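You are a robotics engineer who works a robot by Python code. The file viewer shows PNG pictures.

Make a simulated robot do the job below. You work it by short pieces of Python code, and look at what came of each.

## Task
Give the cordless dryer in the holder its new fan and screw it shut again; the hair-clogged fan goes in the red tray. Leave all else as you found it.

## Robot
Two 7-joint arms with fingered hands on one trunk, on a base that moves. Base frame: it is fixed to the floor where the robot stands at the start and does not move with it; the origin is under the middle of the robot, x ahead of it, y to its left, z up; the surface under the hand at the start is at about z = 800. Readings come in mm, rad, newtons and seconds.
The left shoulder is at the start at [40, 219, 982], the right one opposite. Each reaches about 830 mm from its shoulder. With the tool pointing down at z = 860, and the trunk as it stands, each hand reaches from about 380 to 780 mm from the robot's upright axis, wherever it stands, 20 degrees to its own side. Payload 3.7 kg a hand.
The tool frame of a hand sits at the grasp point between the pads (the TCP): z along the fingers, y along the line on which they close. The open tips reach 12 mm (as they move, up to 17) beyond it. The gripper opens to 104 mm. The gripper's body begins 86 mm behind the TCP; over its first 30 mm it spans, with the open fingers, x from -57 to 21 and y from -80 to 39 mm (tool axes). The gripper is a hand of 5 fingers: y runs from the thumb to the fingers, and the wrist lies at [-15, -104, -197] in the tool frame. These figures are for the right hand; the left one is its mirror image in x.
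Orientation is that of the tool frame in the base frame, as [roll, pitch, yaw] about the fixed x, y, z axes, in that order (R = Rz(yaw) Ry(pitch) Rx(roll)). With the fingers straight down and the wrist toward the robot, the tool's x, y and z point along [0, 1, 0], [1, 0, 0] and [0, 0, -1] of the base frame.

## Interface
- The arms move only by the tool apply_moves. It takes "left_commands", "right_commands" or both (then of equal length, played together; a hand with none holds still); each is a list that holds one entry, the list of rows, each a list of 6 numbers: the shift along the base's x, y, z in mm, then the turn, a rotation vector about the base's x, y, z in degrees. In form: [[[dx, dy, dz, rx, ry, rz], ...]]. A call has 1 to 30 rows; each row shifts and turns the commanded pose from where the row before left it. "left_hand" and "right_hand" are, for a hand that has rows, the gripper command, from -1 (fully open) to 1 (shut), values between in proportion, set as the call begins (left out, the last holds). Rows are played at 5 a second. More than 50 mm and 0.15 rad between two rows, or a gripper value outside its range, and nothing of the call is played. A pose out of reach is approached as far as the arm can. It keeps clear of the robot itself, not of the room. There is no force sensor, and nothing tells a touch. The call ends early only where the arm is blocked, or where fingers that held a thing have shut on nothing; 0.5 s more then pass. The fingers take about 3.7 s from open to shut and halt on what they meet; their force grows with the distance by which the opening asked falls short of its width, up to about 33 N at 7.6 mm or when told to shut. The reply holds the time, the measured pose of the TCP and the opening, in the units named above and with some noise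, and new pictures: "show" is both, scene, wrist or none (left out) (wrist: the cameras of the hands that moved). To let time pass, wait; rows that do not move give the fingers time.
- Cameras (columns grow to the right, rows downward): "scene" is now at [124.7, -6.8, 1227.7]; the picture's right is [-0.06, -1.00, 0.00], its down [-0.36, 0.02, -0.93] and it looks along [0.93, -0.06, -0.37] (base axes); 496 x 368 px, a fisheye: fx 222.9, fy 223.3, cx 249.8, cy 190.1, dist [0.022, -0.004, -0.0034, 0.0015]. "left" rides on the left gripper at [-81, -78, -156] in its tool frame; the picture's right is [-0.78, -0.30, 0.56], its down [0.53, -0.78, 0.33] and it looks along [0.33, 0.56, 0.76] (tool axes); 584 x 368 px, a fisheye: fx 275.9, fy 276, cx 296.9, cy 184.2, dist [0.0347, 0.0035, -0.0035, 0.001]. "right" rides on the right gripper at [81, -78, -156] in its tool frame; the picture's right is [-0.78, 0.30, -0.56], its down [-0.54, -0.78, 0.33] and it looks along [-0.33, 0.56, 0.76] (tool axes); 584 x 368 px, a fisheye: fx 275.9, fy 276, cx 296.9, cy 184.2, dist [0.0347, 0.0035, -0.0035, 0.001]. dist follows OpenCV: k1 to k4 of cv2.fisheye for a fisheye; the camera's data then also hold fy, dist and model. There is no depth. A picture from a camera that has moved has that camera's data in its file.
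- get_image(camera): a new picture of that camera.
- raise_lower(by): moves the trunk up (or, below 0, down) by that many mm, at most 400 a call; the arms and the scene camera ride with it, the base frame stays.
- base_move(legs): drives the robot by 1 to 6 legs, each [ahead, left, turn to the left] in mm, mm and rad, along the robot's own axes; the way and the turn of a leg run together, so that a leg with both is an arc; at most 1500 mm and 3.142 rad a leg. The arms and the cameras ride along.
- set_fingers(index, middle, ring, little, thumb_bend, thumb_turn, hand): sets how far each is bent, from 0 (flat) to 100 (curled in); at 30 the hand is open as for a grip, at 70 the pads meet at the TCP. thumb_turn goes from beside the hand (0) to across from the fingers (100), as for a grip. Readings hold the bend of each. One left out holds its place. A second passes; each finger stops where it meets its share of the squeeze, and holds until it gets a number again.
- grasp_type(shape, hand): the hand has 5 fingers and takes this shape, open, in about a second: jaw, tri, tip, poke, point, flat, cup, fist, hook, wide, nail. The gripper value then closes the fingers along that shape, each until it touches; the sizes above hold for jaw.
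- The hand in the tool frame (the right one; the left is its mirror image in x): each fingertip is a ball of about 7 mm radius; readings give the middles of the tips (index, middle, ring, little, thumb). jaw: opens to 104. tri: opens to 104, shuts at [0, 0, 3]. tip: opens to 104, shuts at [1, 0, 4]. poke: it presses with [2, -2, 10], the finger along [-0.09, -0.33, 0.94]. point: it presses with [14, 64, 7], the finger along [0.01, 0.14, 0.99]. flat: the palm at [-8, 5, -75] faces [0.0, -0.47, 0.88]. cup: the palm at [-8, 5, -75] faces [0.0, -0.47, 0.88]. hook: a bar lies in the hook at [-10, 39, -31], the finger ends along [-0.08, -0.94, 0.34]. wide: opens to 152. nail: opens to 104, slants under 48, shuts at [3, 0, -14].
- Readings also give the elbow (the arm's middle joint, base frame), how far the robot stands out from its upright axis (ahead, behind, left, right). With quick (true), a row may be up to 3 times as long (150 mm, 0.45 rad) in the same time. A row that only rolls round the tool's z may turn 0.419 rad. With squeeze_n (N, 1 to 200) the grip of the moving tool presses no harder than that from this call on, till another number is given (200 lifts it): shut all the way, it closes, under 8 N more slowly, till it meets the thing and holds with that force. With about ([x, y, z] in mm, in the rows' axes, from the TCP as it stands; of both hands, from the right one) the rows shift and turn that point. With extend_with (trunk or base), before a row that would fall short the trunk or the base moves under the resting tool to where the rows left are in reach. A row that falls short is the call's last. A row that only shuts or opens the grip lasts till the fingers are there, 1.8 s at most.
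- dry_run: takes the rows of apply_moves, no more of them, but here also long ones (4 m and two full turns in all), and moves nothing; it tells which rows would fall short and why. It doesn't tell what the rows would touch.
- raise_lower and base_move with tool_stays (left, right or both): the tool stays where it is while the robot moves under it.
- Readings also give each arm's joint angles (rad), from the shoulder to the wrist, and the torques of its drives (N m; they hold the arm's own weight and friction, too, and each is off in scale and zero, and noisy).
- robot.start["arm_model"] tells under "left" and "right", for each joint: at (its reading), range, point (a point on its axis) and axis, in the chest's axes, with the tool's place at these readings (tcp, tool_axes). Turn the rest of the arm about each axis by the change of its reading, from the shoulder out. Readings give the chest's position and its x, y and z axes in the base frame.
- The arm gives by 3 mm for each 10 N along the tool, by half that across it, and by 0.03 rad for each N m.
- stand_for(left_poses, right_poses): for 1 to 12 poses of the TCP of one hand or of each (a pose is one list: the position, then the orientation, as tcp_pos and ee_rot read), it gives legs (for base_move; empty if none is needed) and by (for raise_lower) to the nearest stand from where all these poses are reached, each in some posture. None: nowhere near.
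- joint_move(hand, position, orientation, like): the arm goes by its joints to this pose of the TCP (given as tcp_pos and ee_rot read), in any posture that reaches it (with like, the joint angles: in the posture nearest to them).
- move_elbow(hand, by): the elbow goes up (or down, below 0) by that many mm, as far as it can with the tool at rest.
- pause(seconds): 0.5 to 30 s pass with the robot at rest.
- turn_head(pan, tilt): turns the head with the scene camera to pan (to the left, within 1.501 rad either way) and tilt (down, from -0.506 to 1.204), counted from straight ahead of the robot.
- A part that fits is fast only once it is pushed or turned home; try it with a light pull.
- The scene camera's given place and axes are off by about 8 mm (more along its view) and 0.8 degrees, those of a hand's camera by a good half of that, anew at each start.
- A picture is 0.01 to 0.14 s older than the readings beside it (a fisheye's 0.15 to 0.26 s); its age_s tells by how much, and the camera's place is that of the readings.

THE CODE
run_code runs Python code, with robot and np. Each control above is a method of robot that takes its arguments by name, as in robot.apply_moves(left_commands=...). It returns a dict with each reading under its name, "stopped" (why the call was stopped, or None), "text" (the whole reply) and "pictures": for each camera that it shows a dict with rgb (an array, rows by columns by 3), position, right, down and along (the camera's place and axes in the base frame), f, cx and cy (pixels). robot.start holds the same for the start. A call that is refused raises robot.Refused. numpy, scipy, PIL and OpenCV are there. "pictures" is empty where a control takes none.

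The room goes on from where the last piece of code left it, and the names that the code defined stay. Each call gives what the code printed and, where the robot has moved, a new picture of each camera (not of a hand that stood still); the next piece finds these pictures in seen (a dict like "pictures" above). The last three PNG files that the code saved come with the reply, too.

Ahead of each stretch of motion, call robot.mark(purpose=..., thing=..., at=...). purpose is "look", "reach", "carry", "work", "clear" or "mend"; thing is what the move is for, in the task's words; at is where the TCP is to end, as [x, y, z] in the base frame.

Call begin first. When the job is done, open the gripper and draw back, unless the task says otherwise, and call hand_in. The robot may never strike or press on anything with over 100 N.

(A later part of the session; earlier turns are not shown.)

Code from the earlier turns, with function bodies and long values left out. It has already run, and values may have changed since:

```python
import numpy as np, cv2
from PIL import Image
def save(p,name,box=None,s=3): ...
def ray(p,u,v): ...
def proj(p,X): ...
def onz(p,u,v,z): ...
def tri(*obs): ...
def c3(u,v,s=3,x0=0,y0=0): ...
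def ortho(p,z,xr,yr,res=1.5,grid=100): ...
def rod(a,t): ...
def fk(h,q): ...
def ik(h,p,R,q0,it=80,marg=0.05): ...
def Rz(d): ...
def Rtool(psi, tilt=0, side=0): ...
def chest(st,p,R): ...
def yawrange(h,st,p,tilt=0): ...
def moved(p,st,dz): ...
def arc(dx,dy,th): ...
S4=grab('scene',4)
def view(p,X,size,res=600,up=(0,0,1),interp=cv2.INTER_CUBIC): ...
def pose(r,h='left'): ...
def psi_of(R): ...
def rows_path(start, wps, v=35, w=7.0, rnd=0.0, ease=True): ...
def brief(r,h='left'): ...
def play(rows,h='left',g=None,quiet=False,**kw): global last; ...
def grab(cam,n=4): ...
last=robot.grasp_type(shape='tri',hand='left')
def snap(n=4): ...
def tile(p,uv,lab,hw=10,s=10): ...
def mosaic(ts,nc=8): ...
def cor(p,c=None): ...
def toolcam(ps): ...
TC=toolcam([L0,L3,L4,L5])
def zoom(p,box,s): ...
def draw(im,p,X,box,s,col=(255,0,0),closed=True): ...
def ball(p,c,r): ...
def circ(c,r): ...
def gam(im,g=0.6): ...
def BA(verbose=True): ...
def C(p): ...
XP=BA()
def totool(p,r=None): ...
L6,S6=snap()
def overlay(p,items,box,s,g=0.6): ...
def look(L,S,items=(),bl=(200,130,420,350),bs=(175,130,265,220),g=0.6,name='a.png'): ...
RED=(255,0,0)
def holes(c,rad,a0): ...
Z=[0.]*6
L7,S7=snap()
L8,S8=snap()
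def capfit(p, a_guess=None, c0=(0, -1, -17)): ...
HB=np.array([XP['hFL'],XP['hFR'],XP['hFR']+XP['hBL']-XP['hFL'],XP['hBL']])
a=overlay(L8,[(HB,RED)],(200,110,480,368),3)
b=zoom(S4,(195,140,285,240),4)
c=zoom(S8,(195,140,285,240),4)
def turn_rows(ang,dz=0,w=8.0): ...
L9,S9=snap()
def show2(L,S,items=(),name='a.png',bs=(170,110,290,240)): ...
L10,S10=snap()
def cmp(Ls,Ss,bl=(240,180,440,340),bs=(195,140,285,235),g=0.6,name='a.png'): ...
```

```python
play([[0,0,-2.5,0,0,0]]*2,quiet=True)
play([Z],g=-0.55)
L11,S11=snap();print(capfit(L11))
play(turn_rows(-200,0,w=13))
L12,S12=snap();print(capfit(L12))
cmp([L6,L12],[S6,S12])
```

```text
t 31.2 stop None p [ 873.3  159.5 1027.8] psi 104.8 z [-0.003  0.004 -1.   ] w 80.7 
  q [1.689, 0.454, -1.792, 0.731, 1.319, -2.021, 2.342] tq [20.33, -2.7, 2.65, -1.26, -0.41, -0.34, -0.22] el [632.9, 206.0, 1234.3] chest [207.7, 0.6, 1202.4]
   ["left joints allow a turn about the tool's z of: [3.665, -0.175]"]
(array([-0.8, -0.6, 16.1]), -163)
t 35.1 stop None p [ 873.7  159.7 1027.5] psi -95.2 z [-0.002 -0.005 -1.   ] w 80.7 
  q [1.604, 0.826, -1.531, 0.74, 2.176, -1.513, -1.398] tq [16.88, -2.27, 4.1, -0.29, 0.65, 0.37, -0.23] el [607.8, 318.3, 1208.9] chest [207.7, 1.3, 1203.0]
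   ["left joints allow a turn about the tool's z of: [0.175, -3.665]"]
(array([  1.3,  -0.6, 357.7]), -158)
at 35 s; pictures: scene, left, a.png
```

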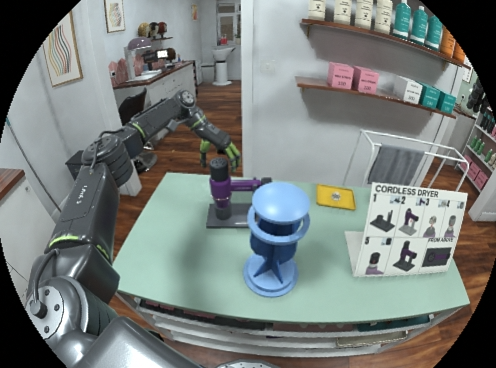

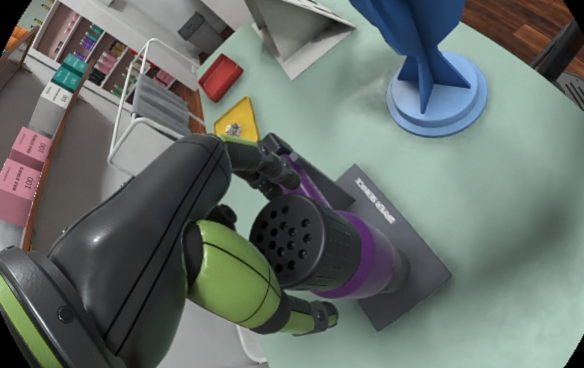

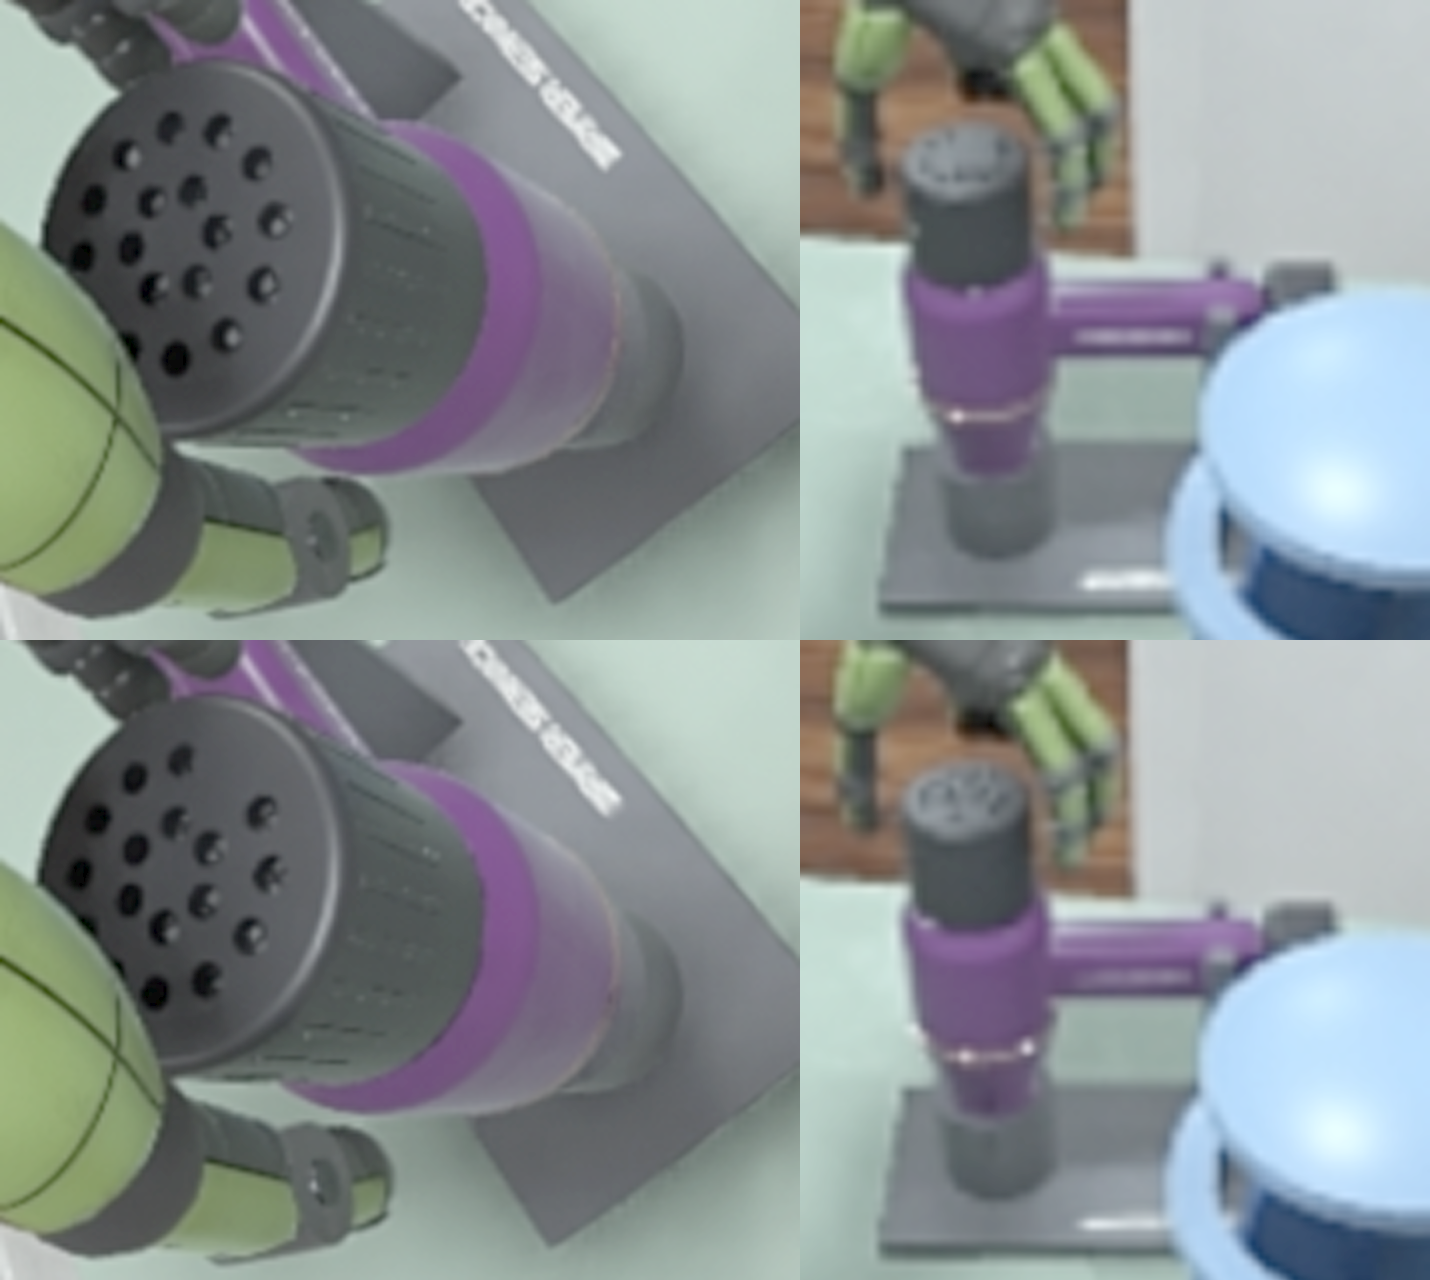

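```python
play([Z],g=1);print(last['left_fingertips'])
play(turn_rows(200,2.4))
L13,S13=snap();print(capfit(L13),last['left_fingertips'])
play([[0,0,2,0,0,0],[0,0,2,0,0,0]])
L14,S14=snap();print(capfit(L14),last['left_fingertips'])
cmp([L13,L14],[S13,S14])
```

```text
t 37.6 stop None p [ 874.1  159.8 1027.2] psi -95.0 z [-0.002 -0.    -1.   ] w 43.7 
  q [1.604, 0.824, -1.532, 0.74, 2.175, -1.513, -1.393] tq [18.58, -3.69, 4.83, -0.48, 0.82, 0.2, -0.27] el [607.8, 318.3, 1208.9] chest [208.3, 0.5, 1201.9]
   ["left joints allow a turn about the tool's z of: [0.175, -3.665]"]
[[-10.0, 32.5, 4.0], [9.0, 33.1, 3.0], [25.2, -6.0, -65.3], [37.0, -6.1, -69.9], [-0.1, -33.8, 2.8]]
t 43.3 stop None p [ 872.5  158.3 1030.3] psi 104.5 z [-0.003  0.001 -1.   ] w 43.4 
  q [1.724, 0.456, -1.874, 0.747, 1.395, -1.998, 2.354] tq [20.24, -4.41, 3.81, -1.81, -0.29, -0.54, -0.27] el [631.8, 210.6, 1239.1] chest [208.2, -0.7, 1200.5]
   ["left joints allow a turn about the tool's z of: [3.665, -0.175]"]
(array([ 0.3, -1.2, 24.8]), -129) [[-8.1, 32.3, 4.0], [10.4, 31.8, 4.8], [25.2, -5.7, -65.7], [37.1, -5.2, -71.5], [-0.8, -34.2, 3.0]]
t 44.2 stop None p [ 873.8  158.7 1031.7] psi 104.5 z [-0.004  0.002 -1.   ] w 43.4 
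  q [1.728, 0.452, -1.873, 0.742, 1.391, -2.002, 2.349] tq [23.79, -3.96, 3.71, -2.53, -0.99, -0.86, -0.3] el [633.0, 205.7, 1241.6] chest [207.3, 1.4, 1200.0]
   ["left joints allow a turn about the tool's z of: [3.665, -0.175]"]
(array([ 0.6, -1.4, 25.5]), -134) [[-8.1, 32.3, 4.0], [10.4, 31.8, 4.8], [25.2, -5.7, -65.7], [37.1, -5.2, -71.5], [-0.5, -34.3, 2.5]]
at 44 s; pictures: scene, left, a.png
```

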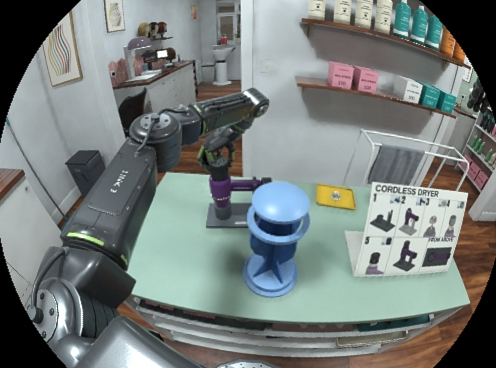

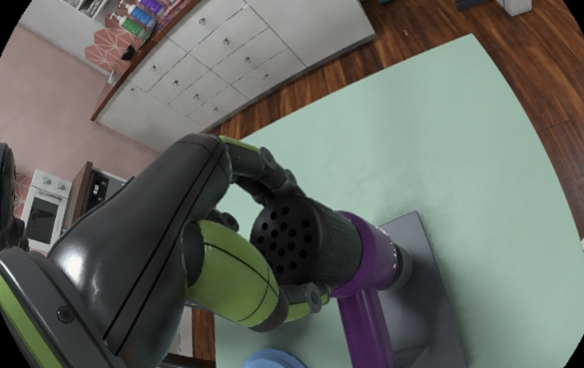

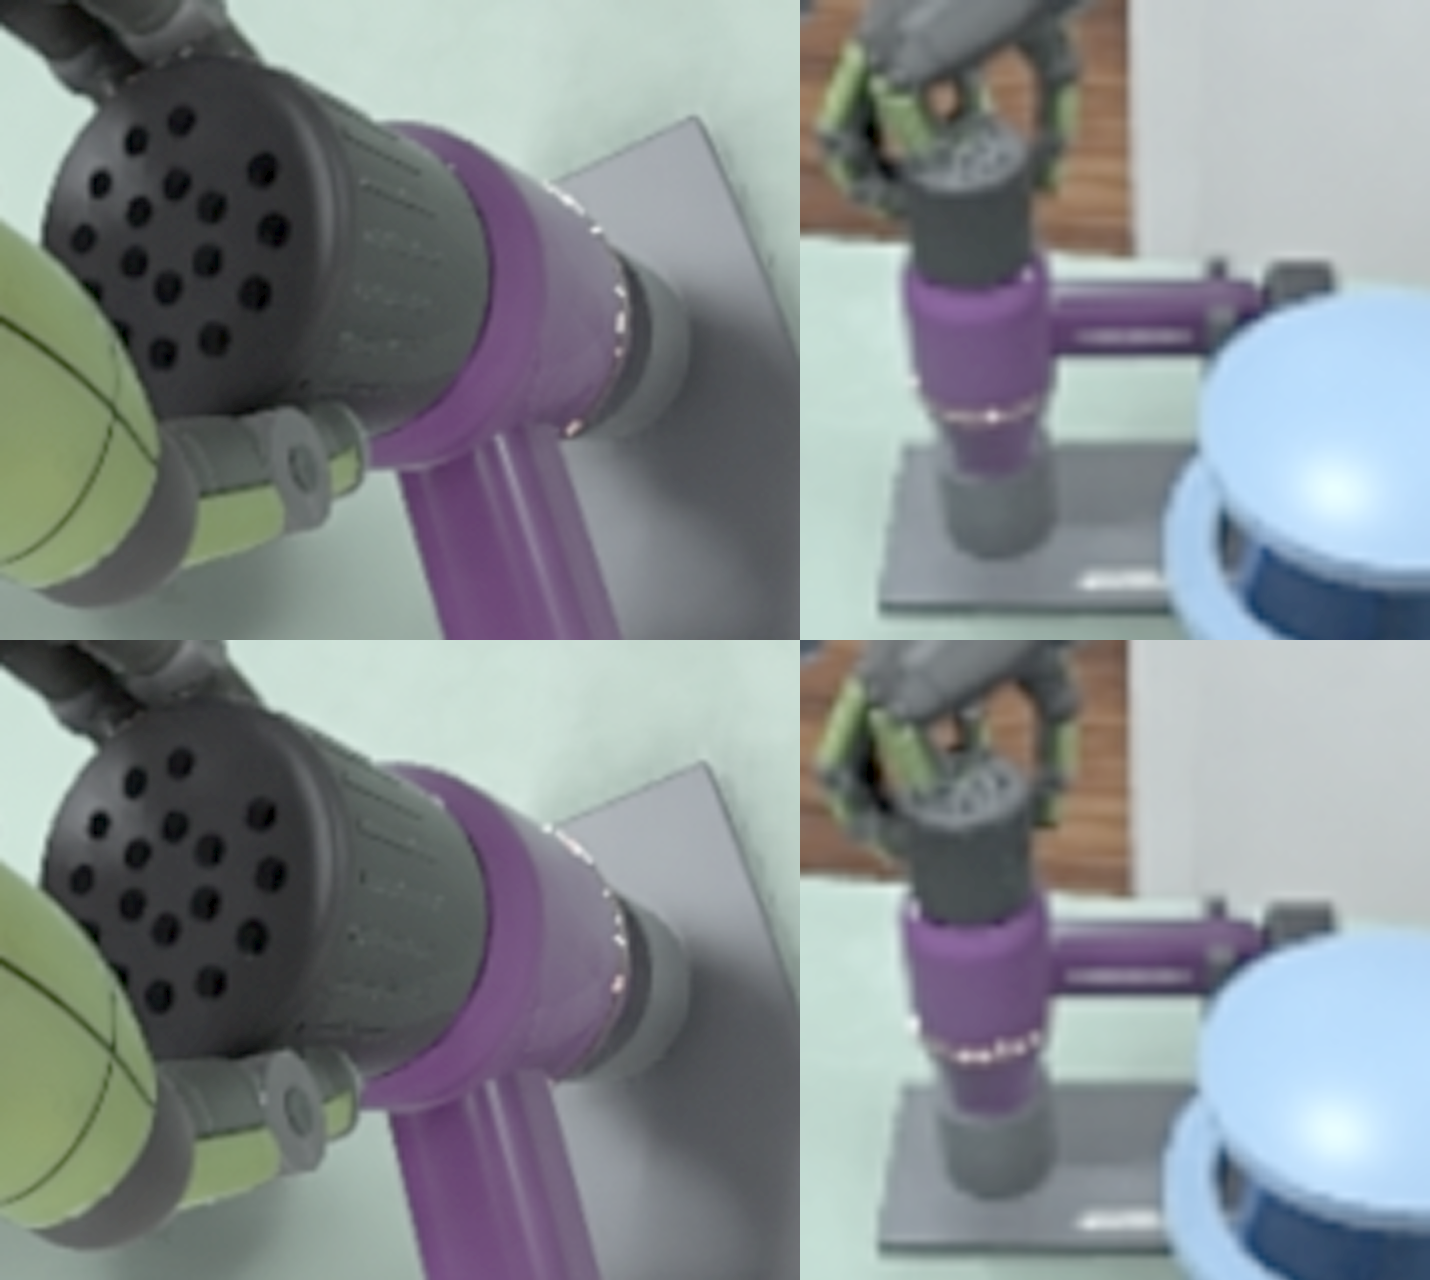

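```python
play([Z],g=-0.55)
play(turn_rows(-200,-4.4,w=13))
L15,S15=snap()
play([Z],g=1);print(last['left_fingertips'])
play(turn_rows(200,5.0))
L16,S16=snap();print(capfit(L16),last['left_fingertips'])
cmp([L15,L16],[S15,S16])
```

```text
t 46.2 stop None p [ 874.   160.4 1034.6] psi 104.5 z [-0.003  0.001 -1.   ] w 78.0 
  q [1.731, 0.456, -1.871, 0.744, 1.391, -2.004, 2.346] tq [20.15, -3.0, 2.86, -1.93, -0.46, -0.33, -0.26] el [633.4, 209.5, 1241.7] chest [207.1, -0.6, 1200.7]
   ["left joints allow a turn about the tool's z of: [3.665, -0.175]"]
t 50.7 stop None p [ 874.4  160.7 1029.7] psi -95.2 z [-0.004 -0.005 -1.   ] w 77.9 
  q [1.627, 0.817, -1.569, 0.723, 2.206, -1.518, -1.405] tq [17.51, -2.73, 4.71, -0.29, 0.63, 0.31, -0.28] el [607.9, 319.2, 1211.0] chest [207.4, 1.1, 1200.7]
   ["left joints allow a turn about the tool's z of: [0.175, -3.665]"]
t 52.6 stop None p [ 874.9  160.2 1031.5] psi -95.1 z [-0.005 -0.004 -1.   ] w 44.5 
  q [1.627, 0.812, -1.569, 0.712, 2.204, -1.522, -1.407] tq [17.09, -4.34, 3.98, -0.55, 0.73, 0.29, -0.32] el [609.9, 315.6, 1214.2] chest [207.0, 1.3, 1200.7]
   ["left joints allow a turn about the tool's z of: [0.175, -3.665]"]
[[-10.2, 31.8, 3.9], [8.1, 33.2, 3.5], [24.8, -6.3, -60.8], [36.3, -7.4, -67.1], [0.4, -33.0, 3.6]]
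t 58.5 stop None p [ 874.3  159.5 1033.5] psi 104.7 z [-0.     0.005 -1.   ] w 42.8 
  q [1.735, 0.449, -1.885, 0.742, 1.401, -2.0, 2.353] tq [22.58, -2.77, 3.2, -2.07, -1.01, -0.54, -0.19] el [631.6, 204.0, 1244.6] chest [207.3, -1.4, 1199.3]
   ["left joints allow a turn about the tool's z of: [3.665, -0.175]"]
(array([-1.8, -1.6,  5.2]), -160) [[-10.2, 31.8, 3.9], [8.1, 33.2, 3.5], [24.8, -4.1, -65.1], [37.2, -5.4, -70.6], [-2.0, -33.4, 2.4]]
at 59 s; pictures: scene, a.png
```

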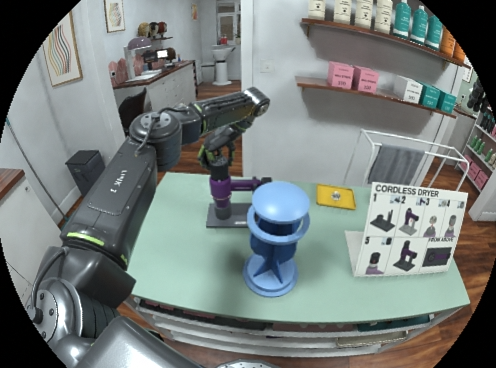

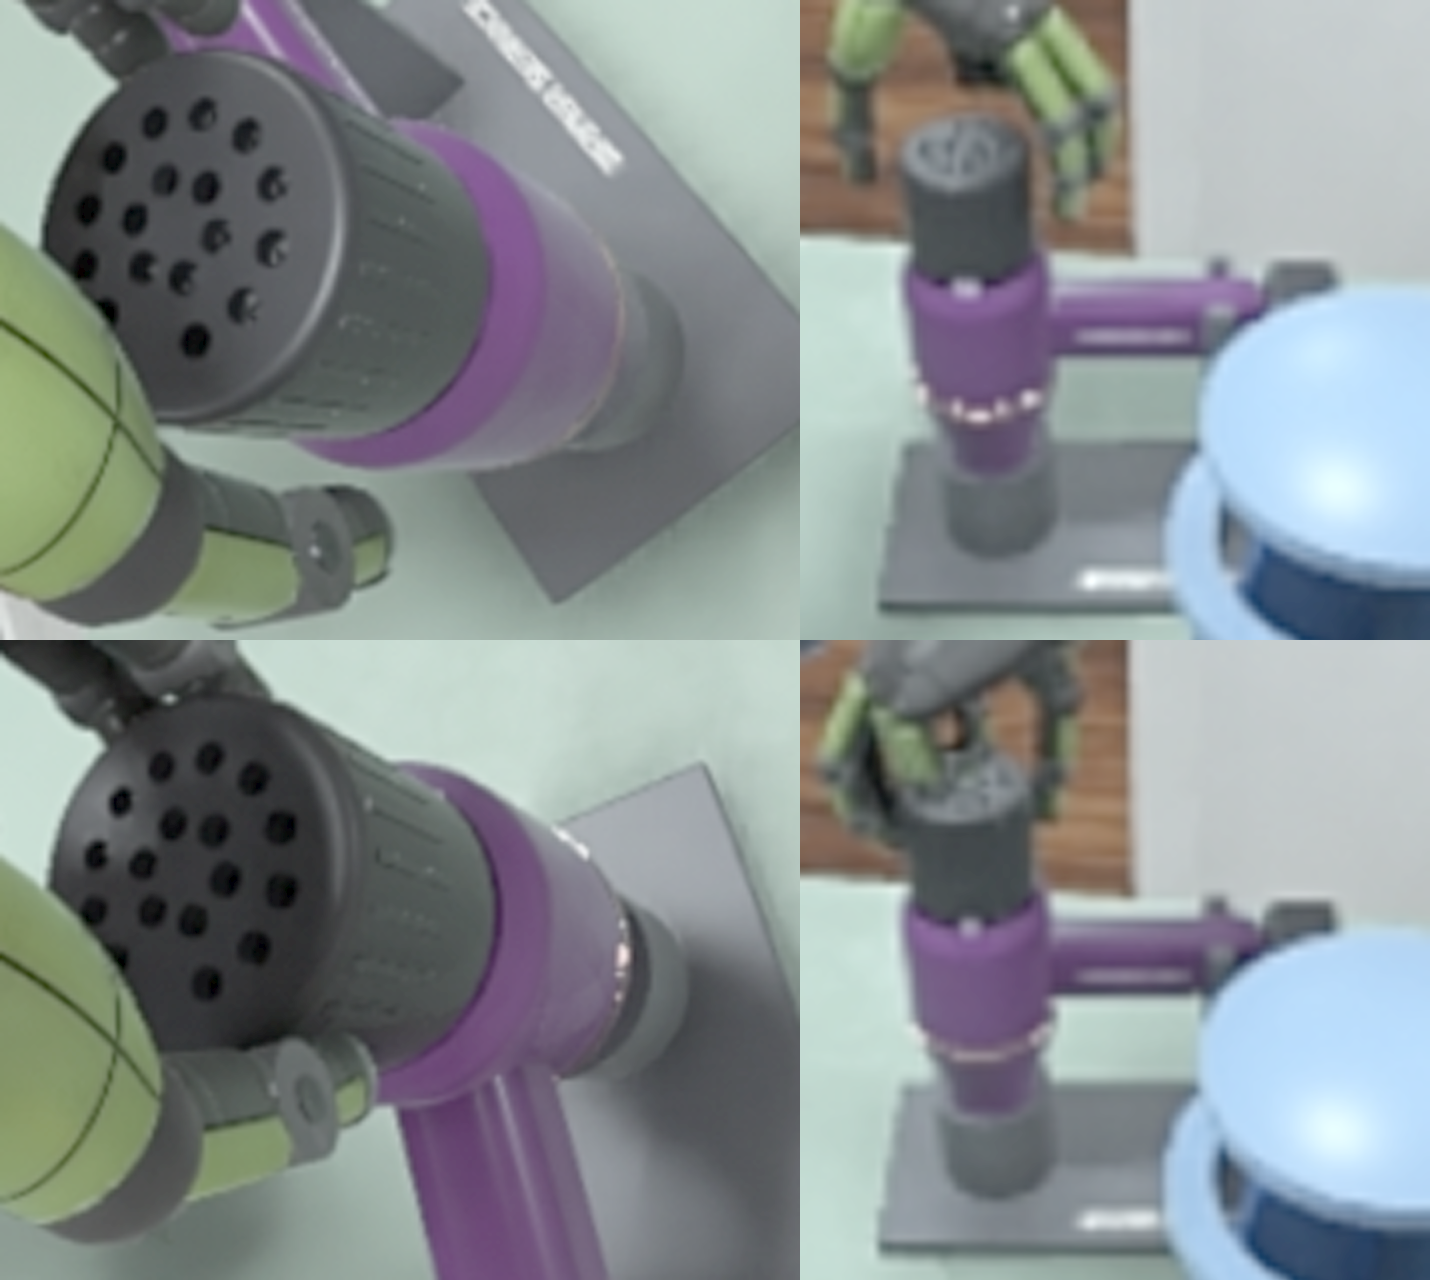

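```python
play([[0,0,1.5,0,0,0],[0,0,1.5,0,0,0]])
L17,S17=snap();print(capfit(L17),last['left_fingertips'])
cmp([L16,L17],[S16,S17])
```

```text
t 59.2 stop None p [ 874.7  159.9 1036.8] psi 104.7 z [-0.     0.005 -1.   ] w 42.5 
  q [1.74, 0.449, -1.883, 0.737, 1.398, -2.004, 2.346] tq [23.13, -4.09, 3.32, -2.89, -0.88, -0.73, -0.29] el [631.0, 208.1, 1245.0] chest [207.3, -1.3, 1199.3]
   ["left joints allow a turn about the tool's z of: [3.665, -0.175]"]
(array([ -1.7,  -1.2, 336. ]), -160) [[-10.8, 32.8, 3.9], [8.1, 33.2, 3.5], [24.8, -4.1, -65.1], [37.2, -5.4, -70.6], [-2.0, -33.4, 2.4]]
at 59 s; pictures: scene, left, a.png
```

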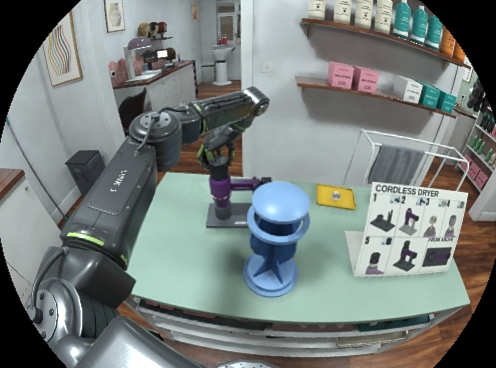

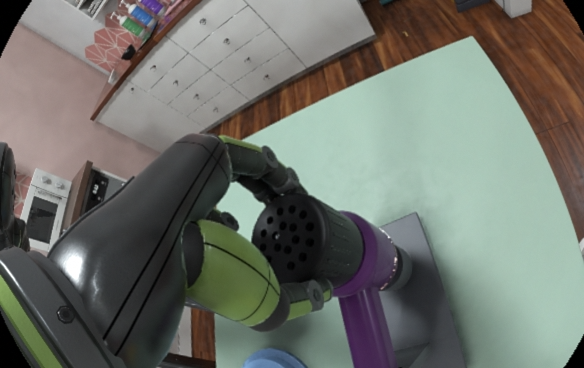

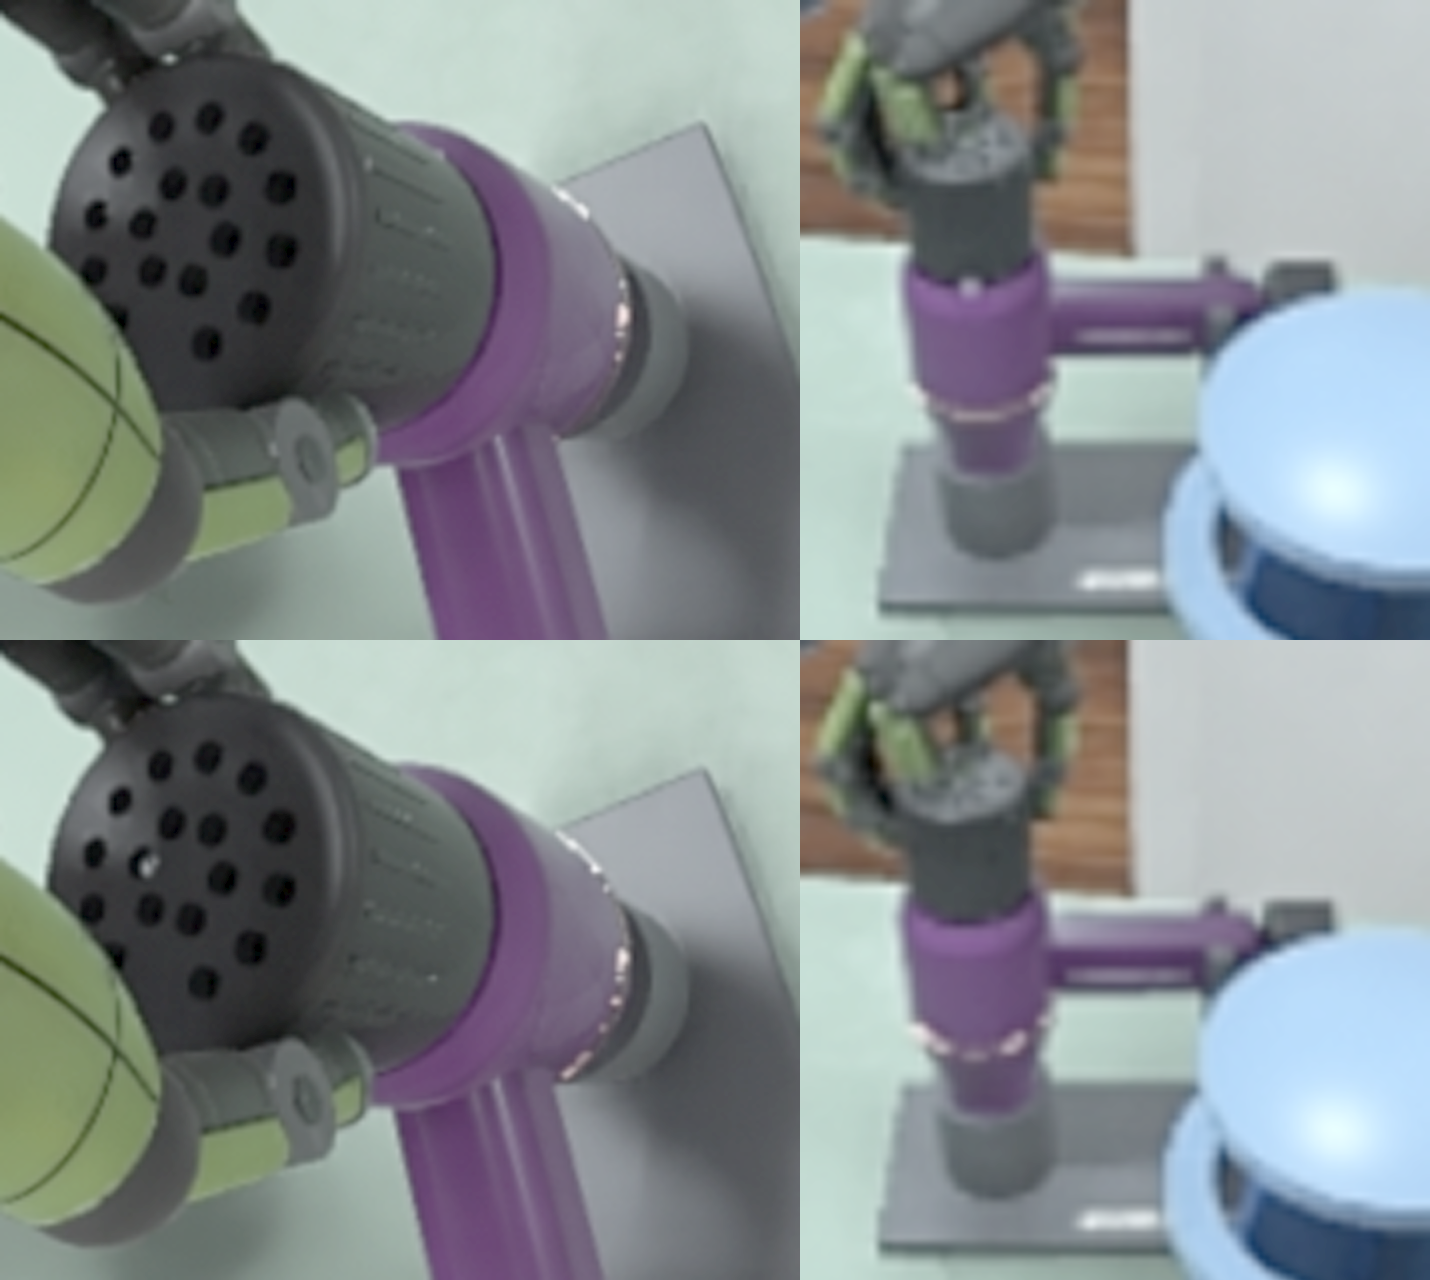

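```python
play([[0,0,-2.5,0,0,0]]*2,quiet=True)
play([Z],g=-0.55)
play(turn_rows(-200,-1.5,w=13))
L18,S18=snap()
play([Z],g=1);print(last['left_fingertips'])
play(turn_rows(200,5.0))
L19,S19=snap();print(capfit(L19),last['left_fingertips'])
cmp([L18,L19],[S18,S19])
```

```text
t 62.1 stop None p [ 873.8  159.9 1033.9] psi 104.5 z [ 0.004  0.004 -1.   ] w 82.4 
  q [1.733, 0.449, -1.881, 0.737, 1.396, -1.998, 2.347] tq [19.69, -2.67, 2.91, -1.94, -0.46, -0.35, -0.25] el [628.3, 203.5, 1241.9] chest [207.4, -1.1, 1200.1]
   ["left joints allow a turn about the tool's z of: [3.665, -0.175]"]
t 66.0 stop None p [ 873.3  161.3 1030.8] psi -95.6 z [-0.006 -0.003 -1.   ] w 82.4 
  q [1.632, 0.817, -1.588, 0.724, 2.218, -1.517, -1.414] tq [17.34, -2.9, 4.08, -1.05, 0.56, 0.18, -0.28] el [609.2, 317.7, 1221.3] chest [206.3, -0.0, 1202.1]
   ["left joints allow a turn about the tool's z of: [0.175, -3.665]"]
t 68.9 stop None p [ 873.6  161.5 1030.8] psi -95.4 z [-0.005  0.001 -1.   ] w 44.0 
  q [1.634, 0.817, -1.59, 0.724, 2.217, -1.515, -1.408] tq [17.49, -3.12, 4.22, -0.53, 0.69, 0.18, -0.36] el [609.2, 317.7, 1221.3] chest [206.3, 0.1, 1202.1]
   ["left joints allow a turn about the tool's z of: [0.175, -3.665]"]
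[[-9.8, 31.9, 3.7], [7.8, 33.0, 4.1], [25.4, -7.0, -63.3], [36.1, -7.0, -69.4], [-0.1, -34.3, 3.1]]
t 75.3 stop None p [ 873.9  159.4 1037.3] psi 104.5 z [-0.001  0.004 -1.   ] w 43.8 
  q [1.761, 0.442, -1.953, 0.735, 1.457, -1.979, 2.342] tq [18.92, -3.73, 2.78, -2.26, -0.6, -0.4, -0.31] el [630.3, 205.0, 1250.4] chest [206.8, -0.9, 1200.3]
   ["left joints allow a turn about the tool's z of: [3.665, -0.175]"]
(array([ 0.6, -1.1, 14.5]), -144) [[-9.4, 31.7, 4.1], [8.7, 33.3, 3.6], [25.1, -5.9, -66.1], [36.5, -4.6, -71.1], [-0.1, -34.3, 3.1]]
at 75 s; pictures: scene, a.png
```

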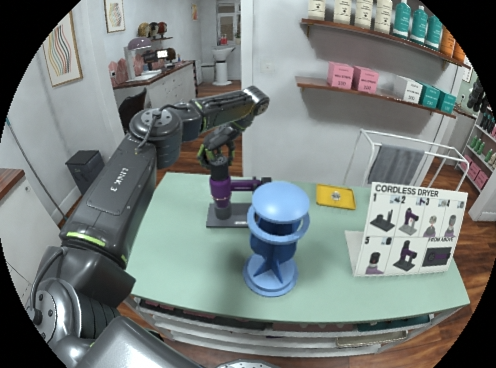

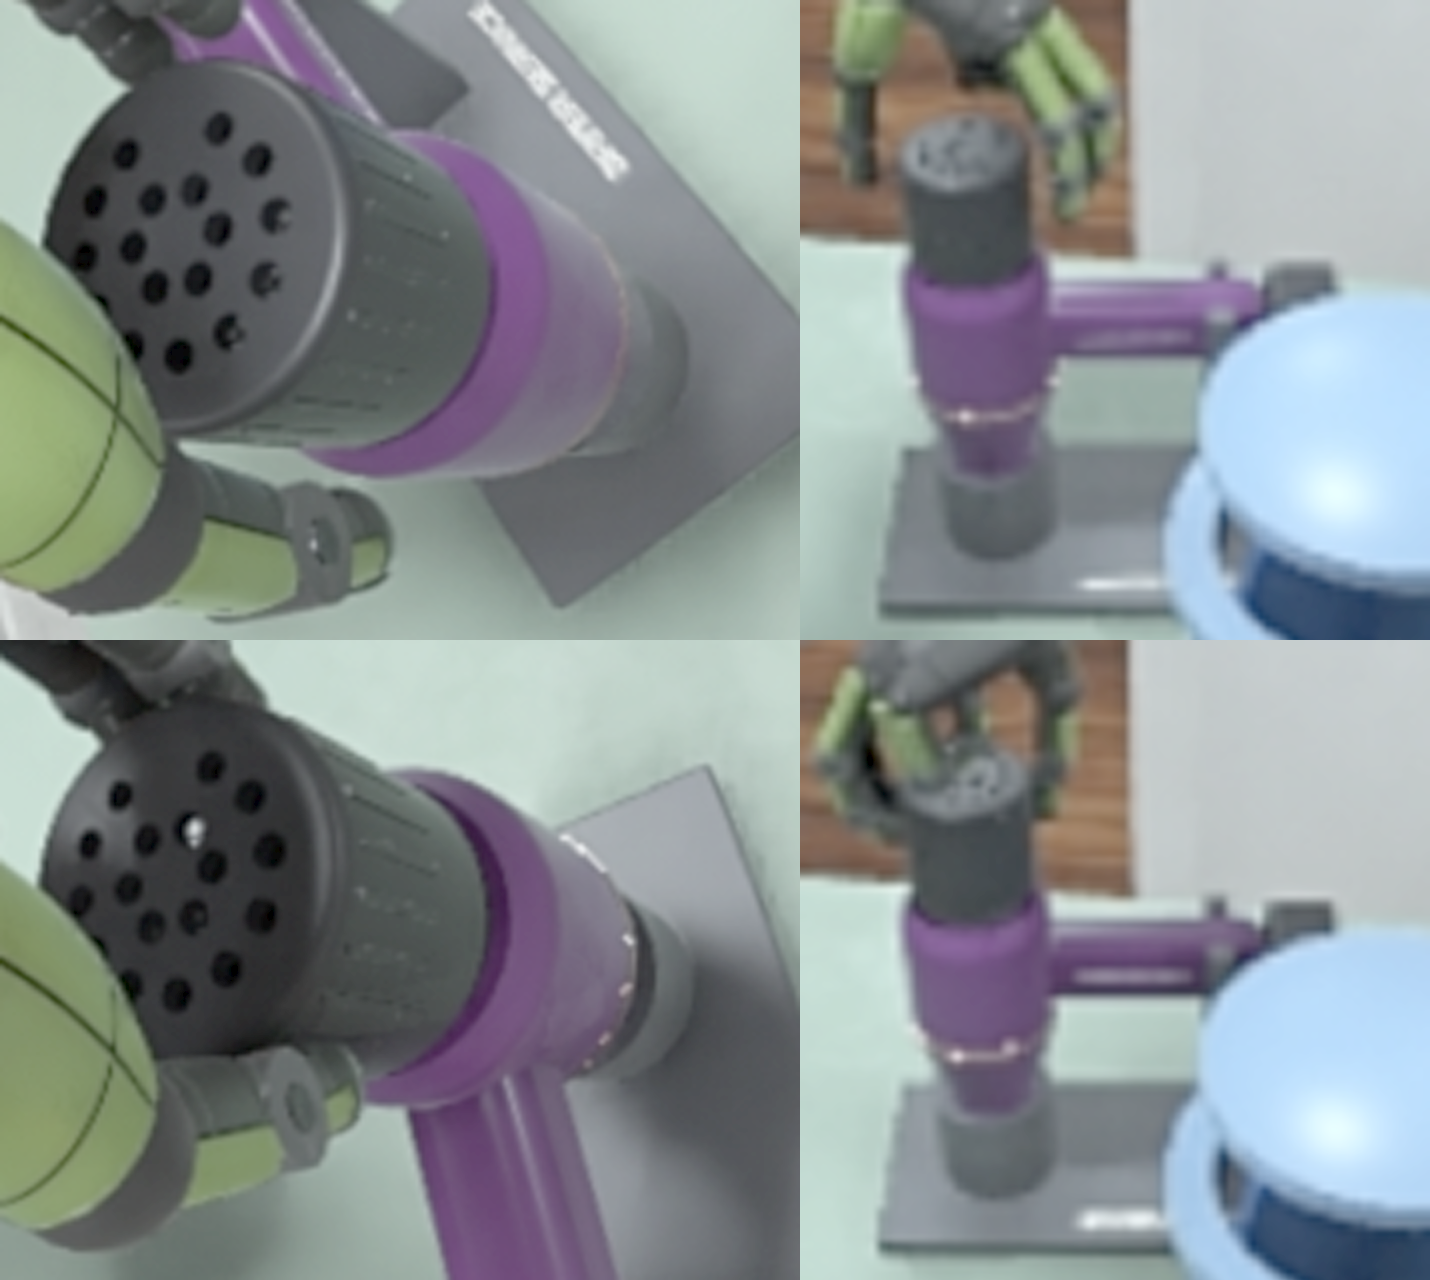

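```python
robot.mark(purpose="carry",thing="dryer's cap, set aside on the table",at=[720,330,842])
p0,R0_=pose(last)
play([[0,0,3,0,0,0],[0,0,4,0,0,0],[0,0,5,0,0,0]])
L20,S20=snap();print(capfit(L20))
cmp([L19,L20],[S19,S20])
```

```text
t 76.4 stop None p [ 873.7  159.8 1049.9] psi 104.3 z [-0.002  0.004 -1.   ] w 43.4 
  q [1.78, 0.44, -1.948, 0.73, 1.452, -1.997, 2.327] tq [19.83, -2.81, 2.31, -2.35, -0.46, -0.36, -0.28] el [627.9, 204.0, 1255.2] chest [206.8, -0.9, 1200.3]
   ["left joints allow a turn about the tool's z of: [3.665, -0.175]"]
(array([ 1. , -1.3, 16.9]), -140)
at 76 s; pictures: scene, left, a.png
```

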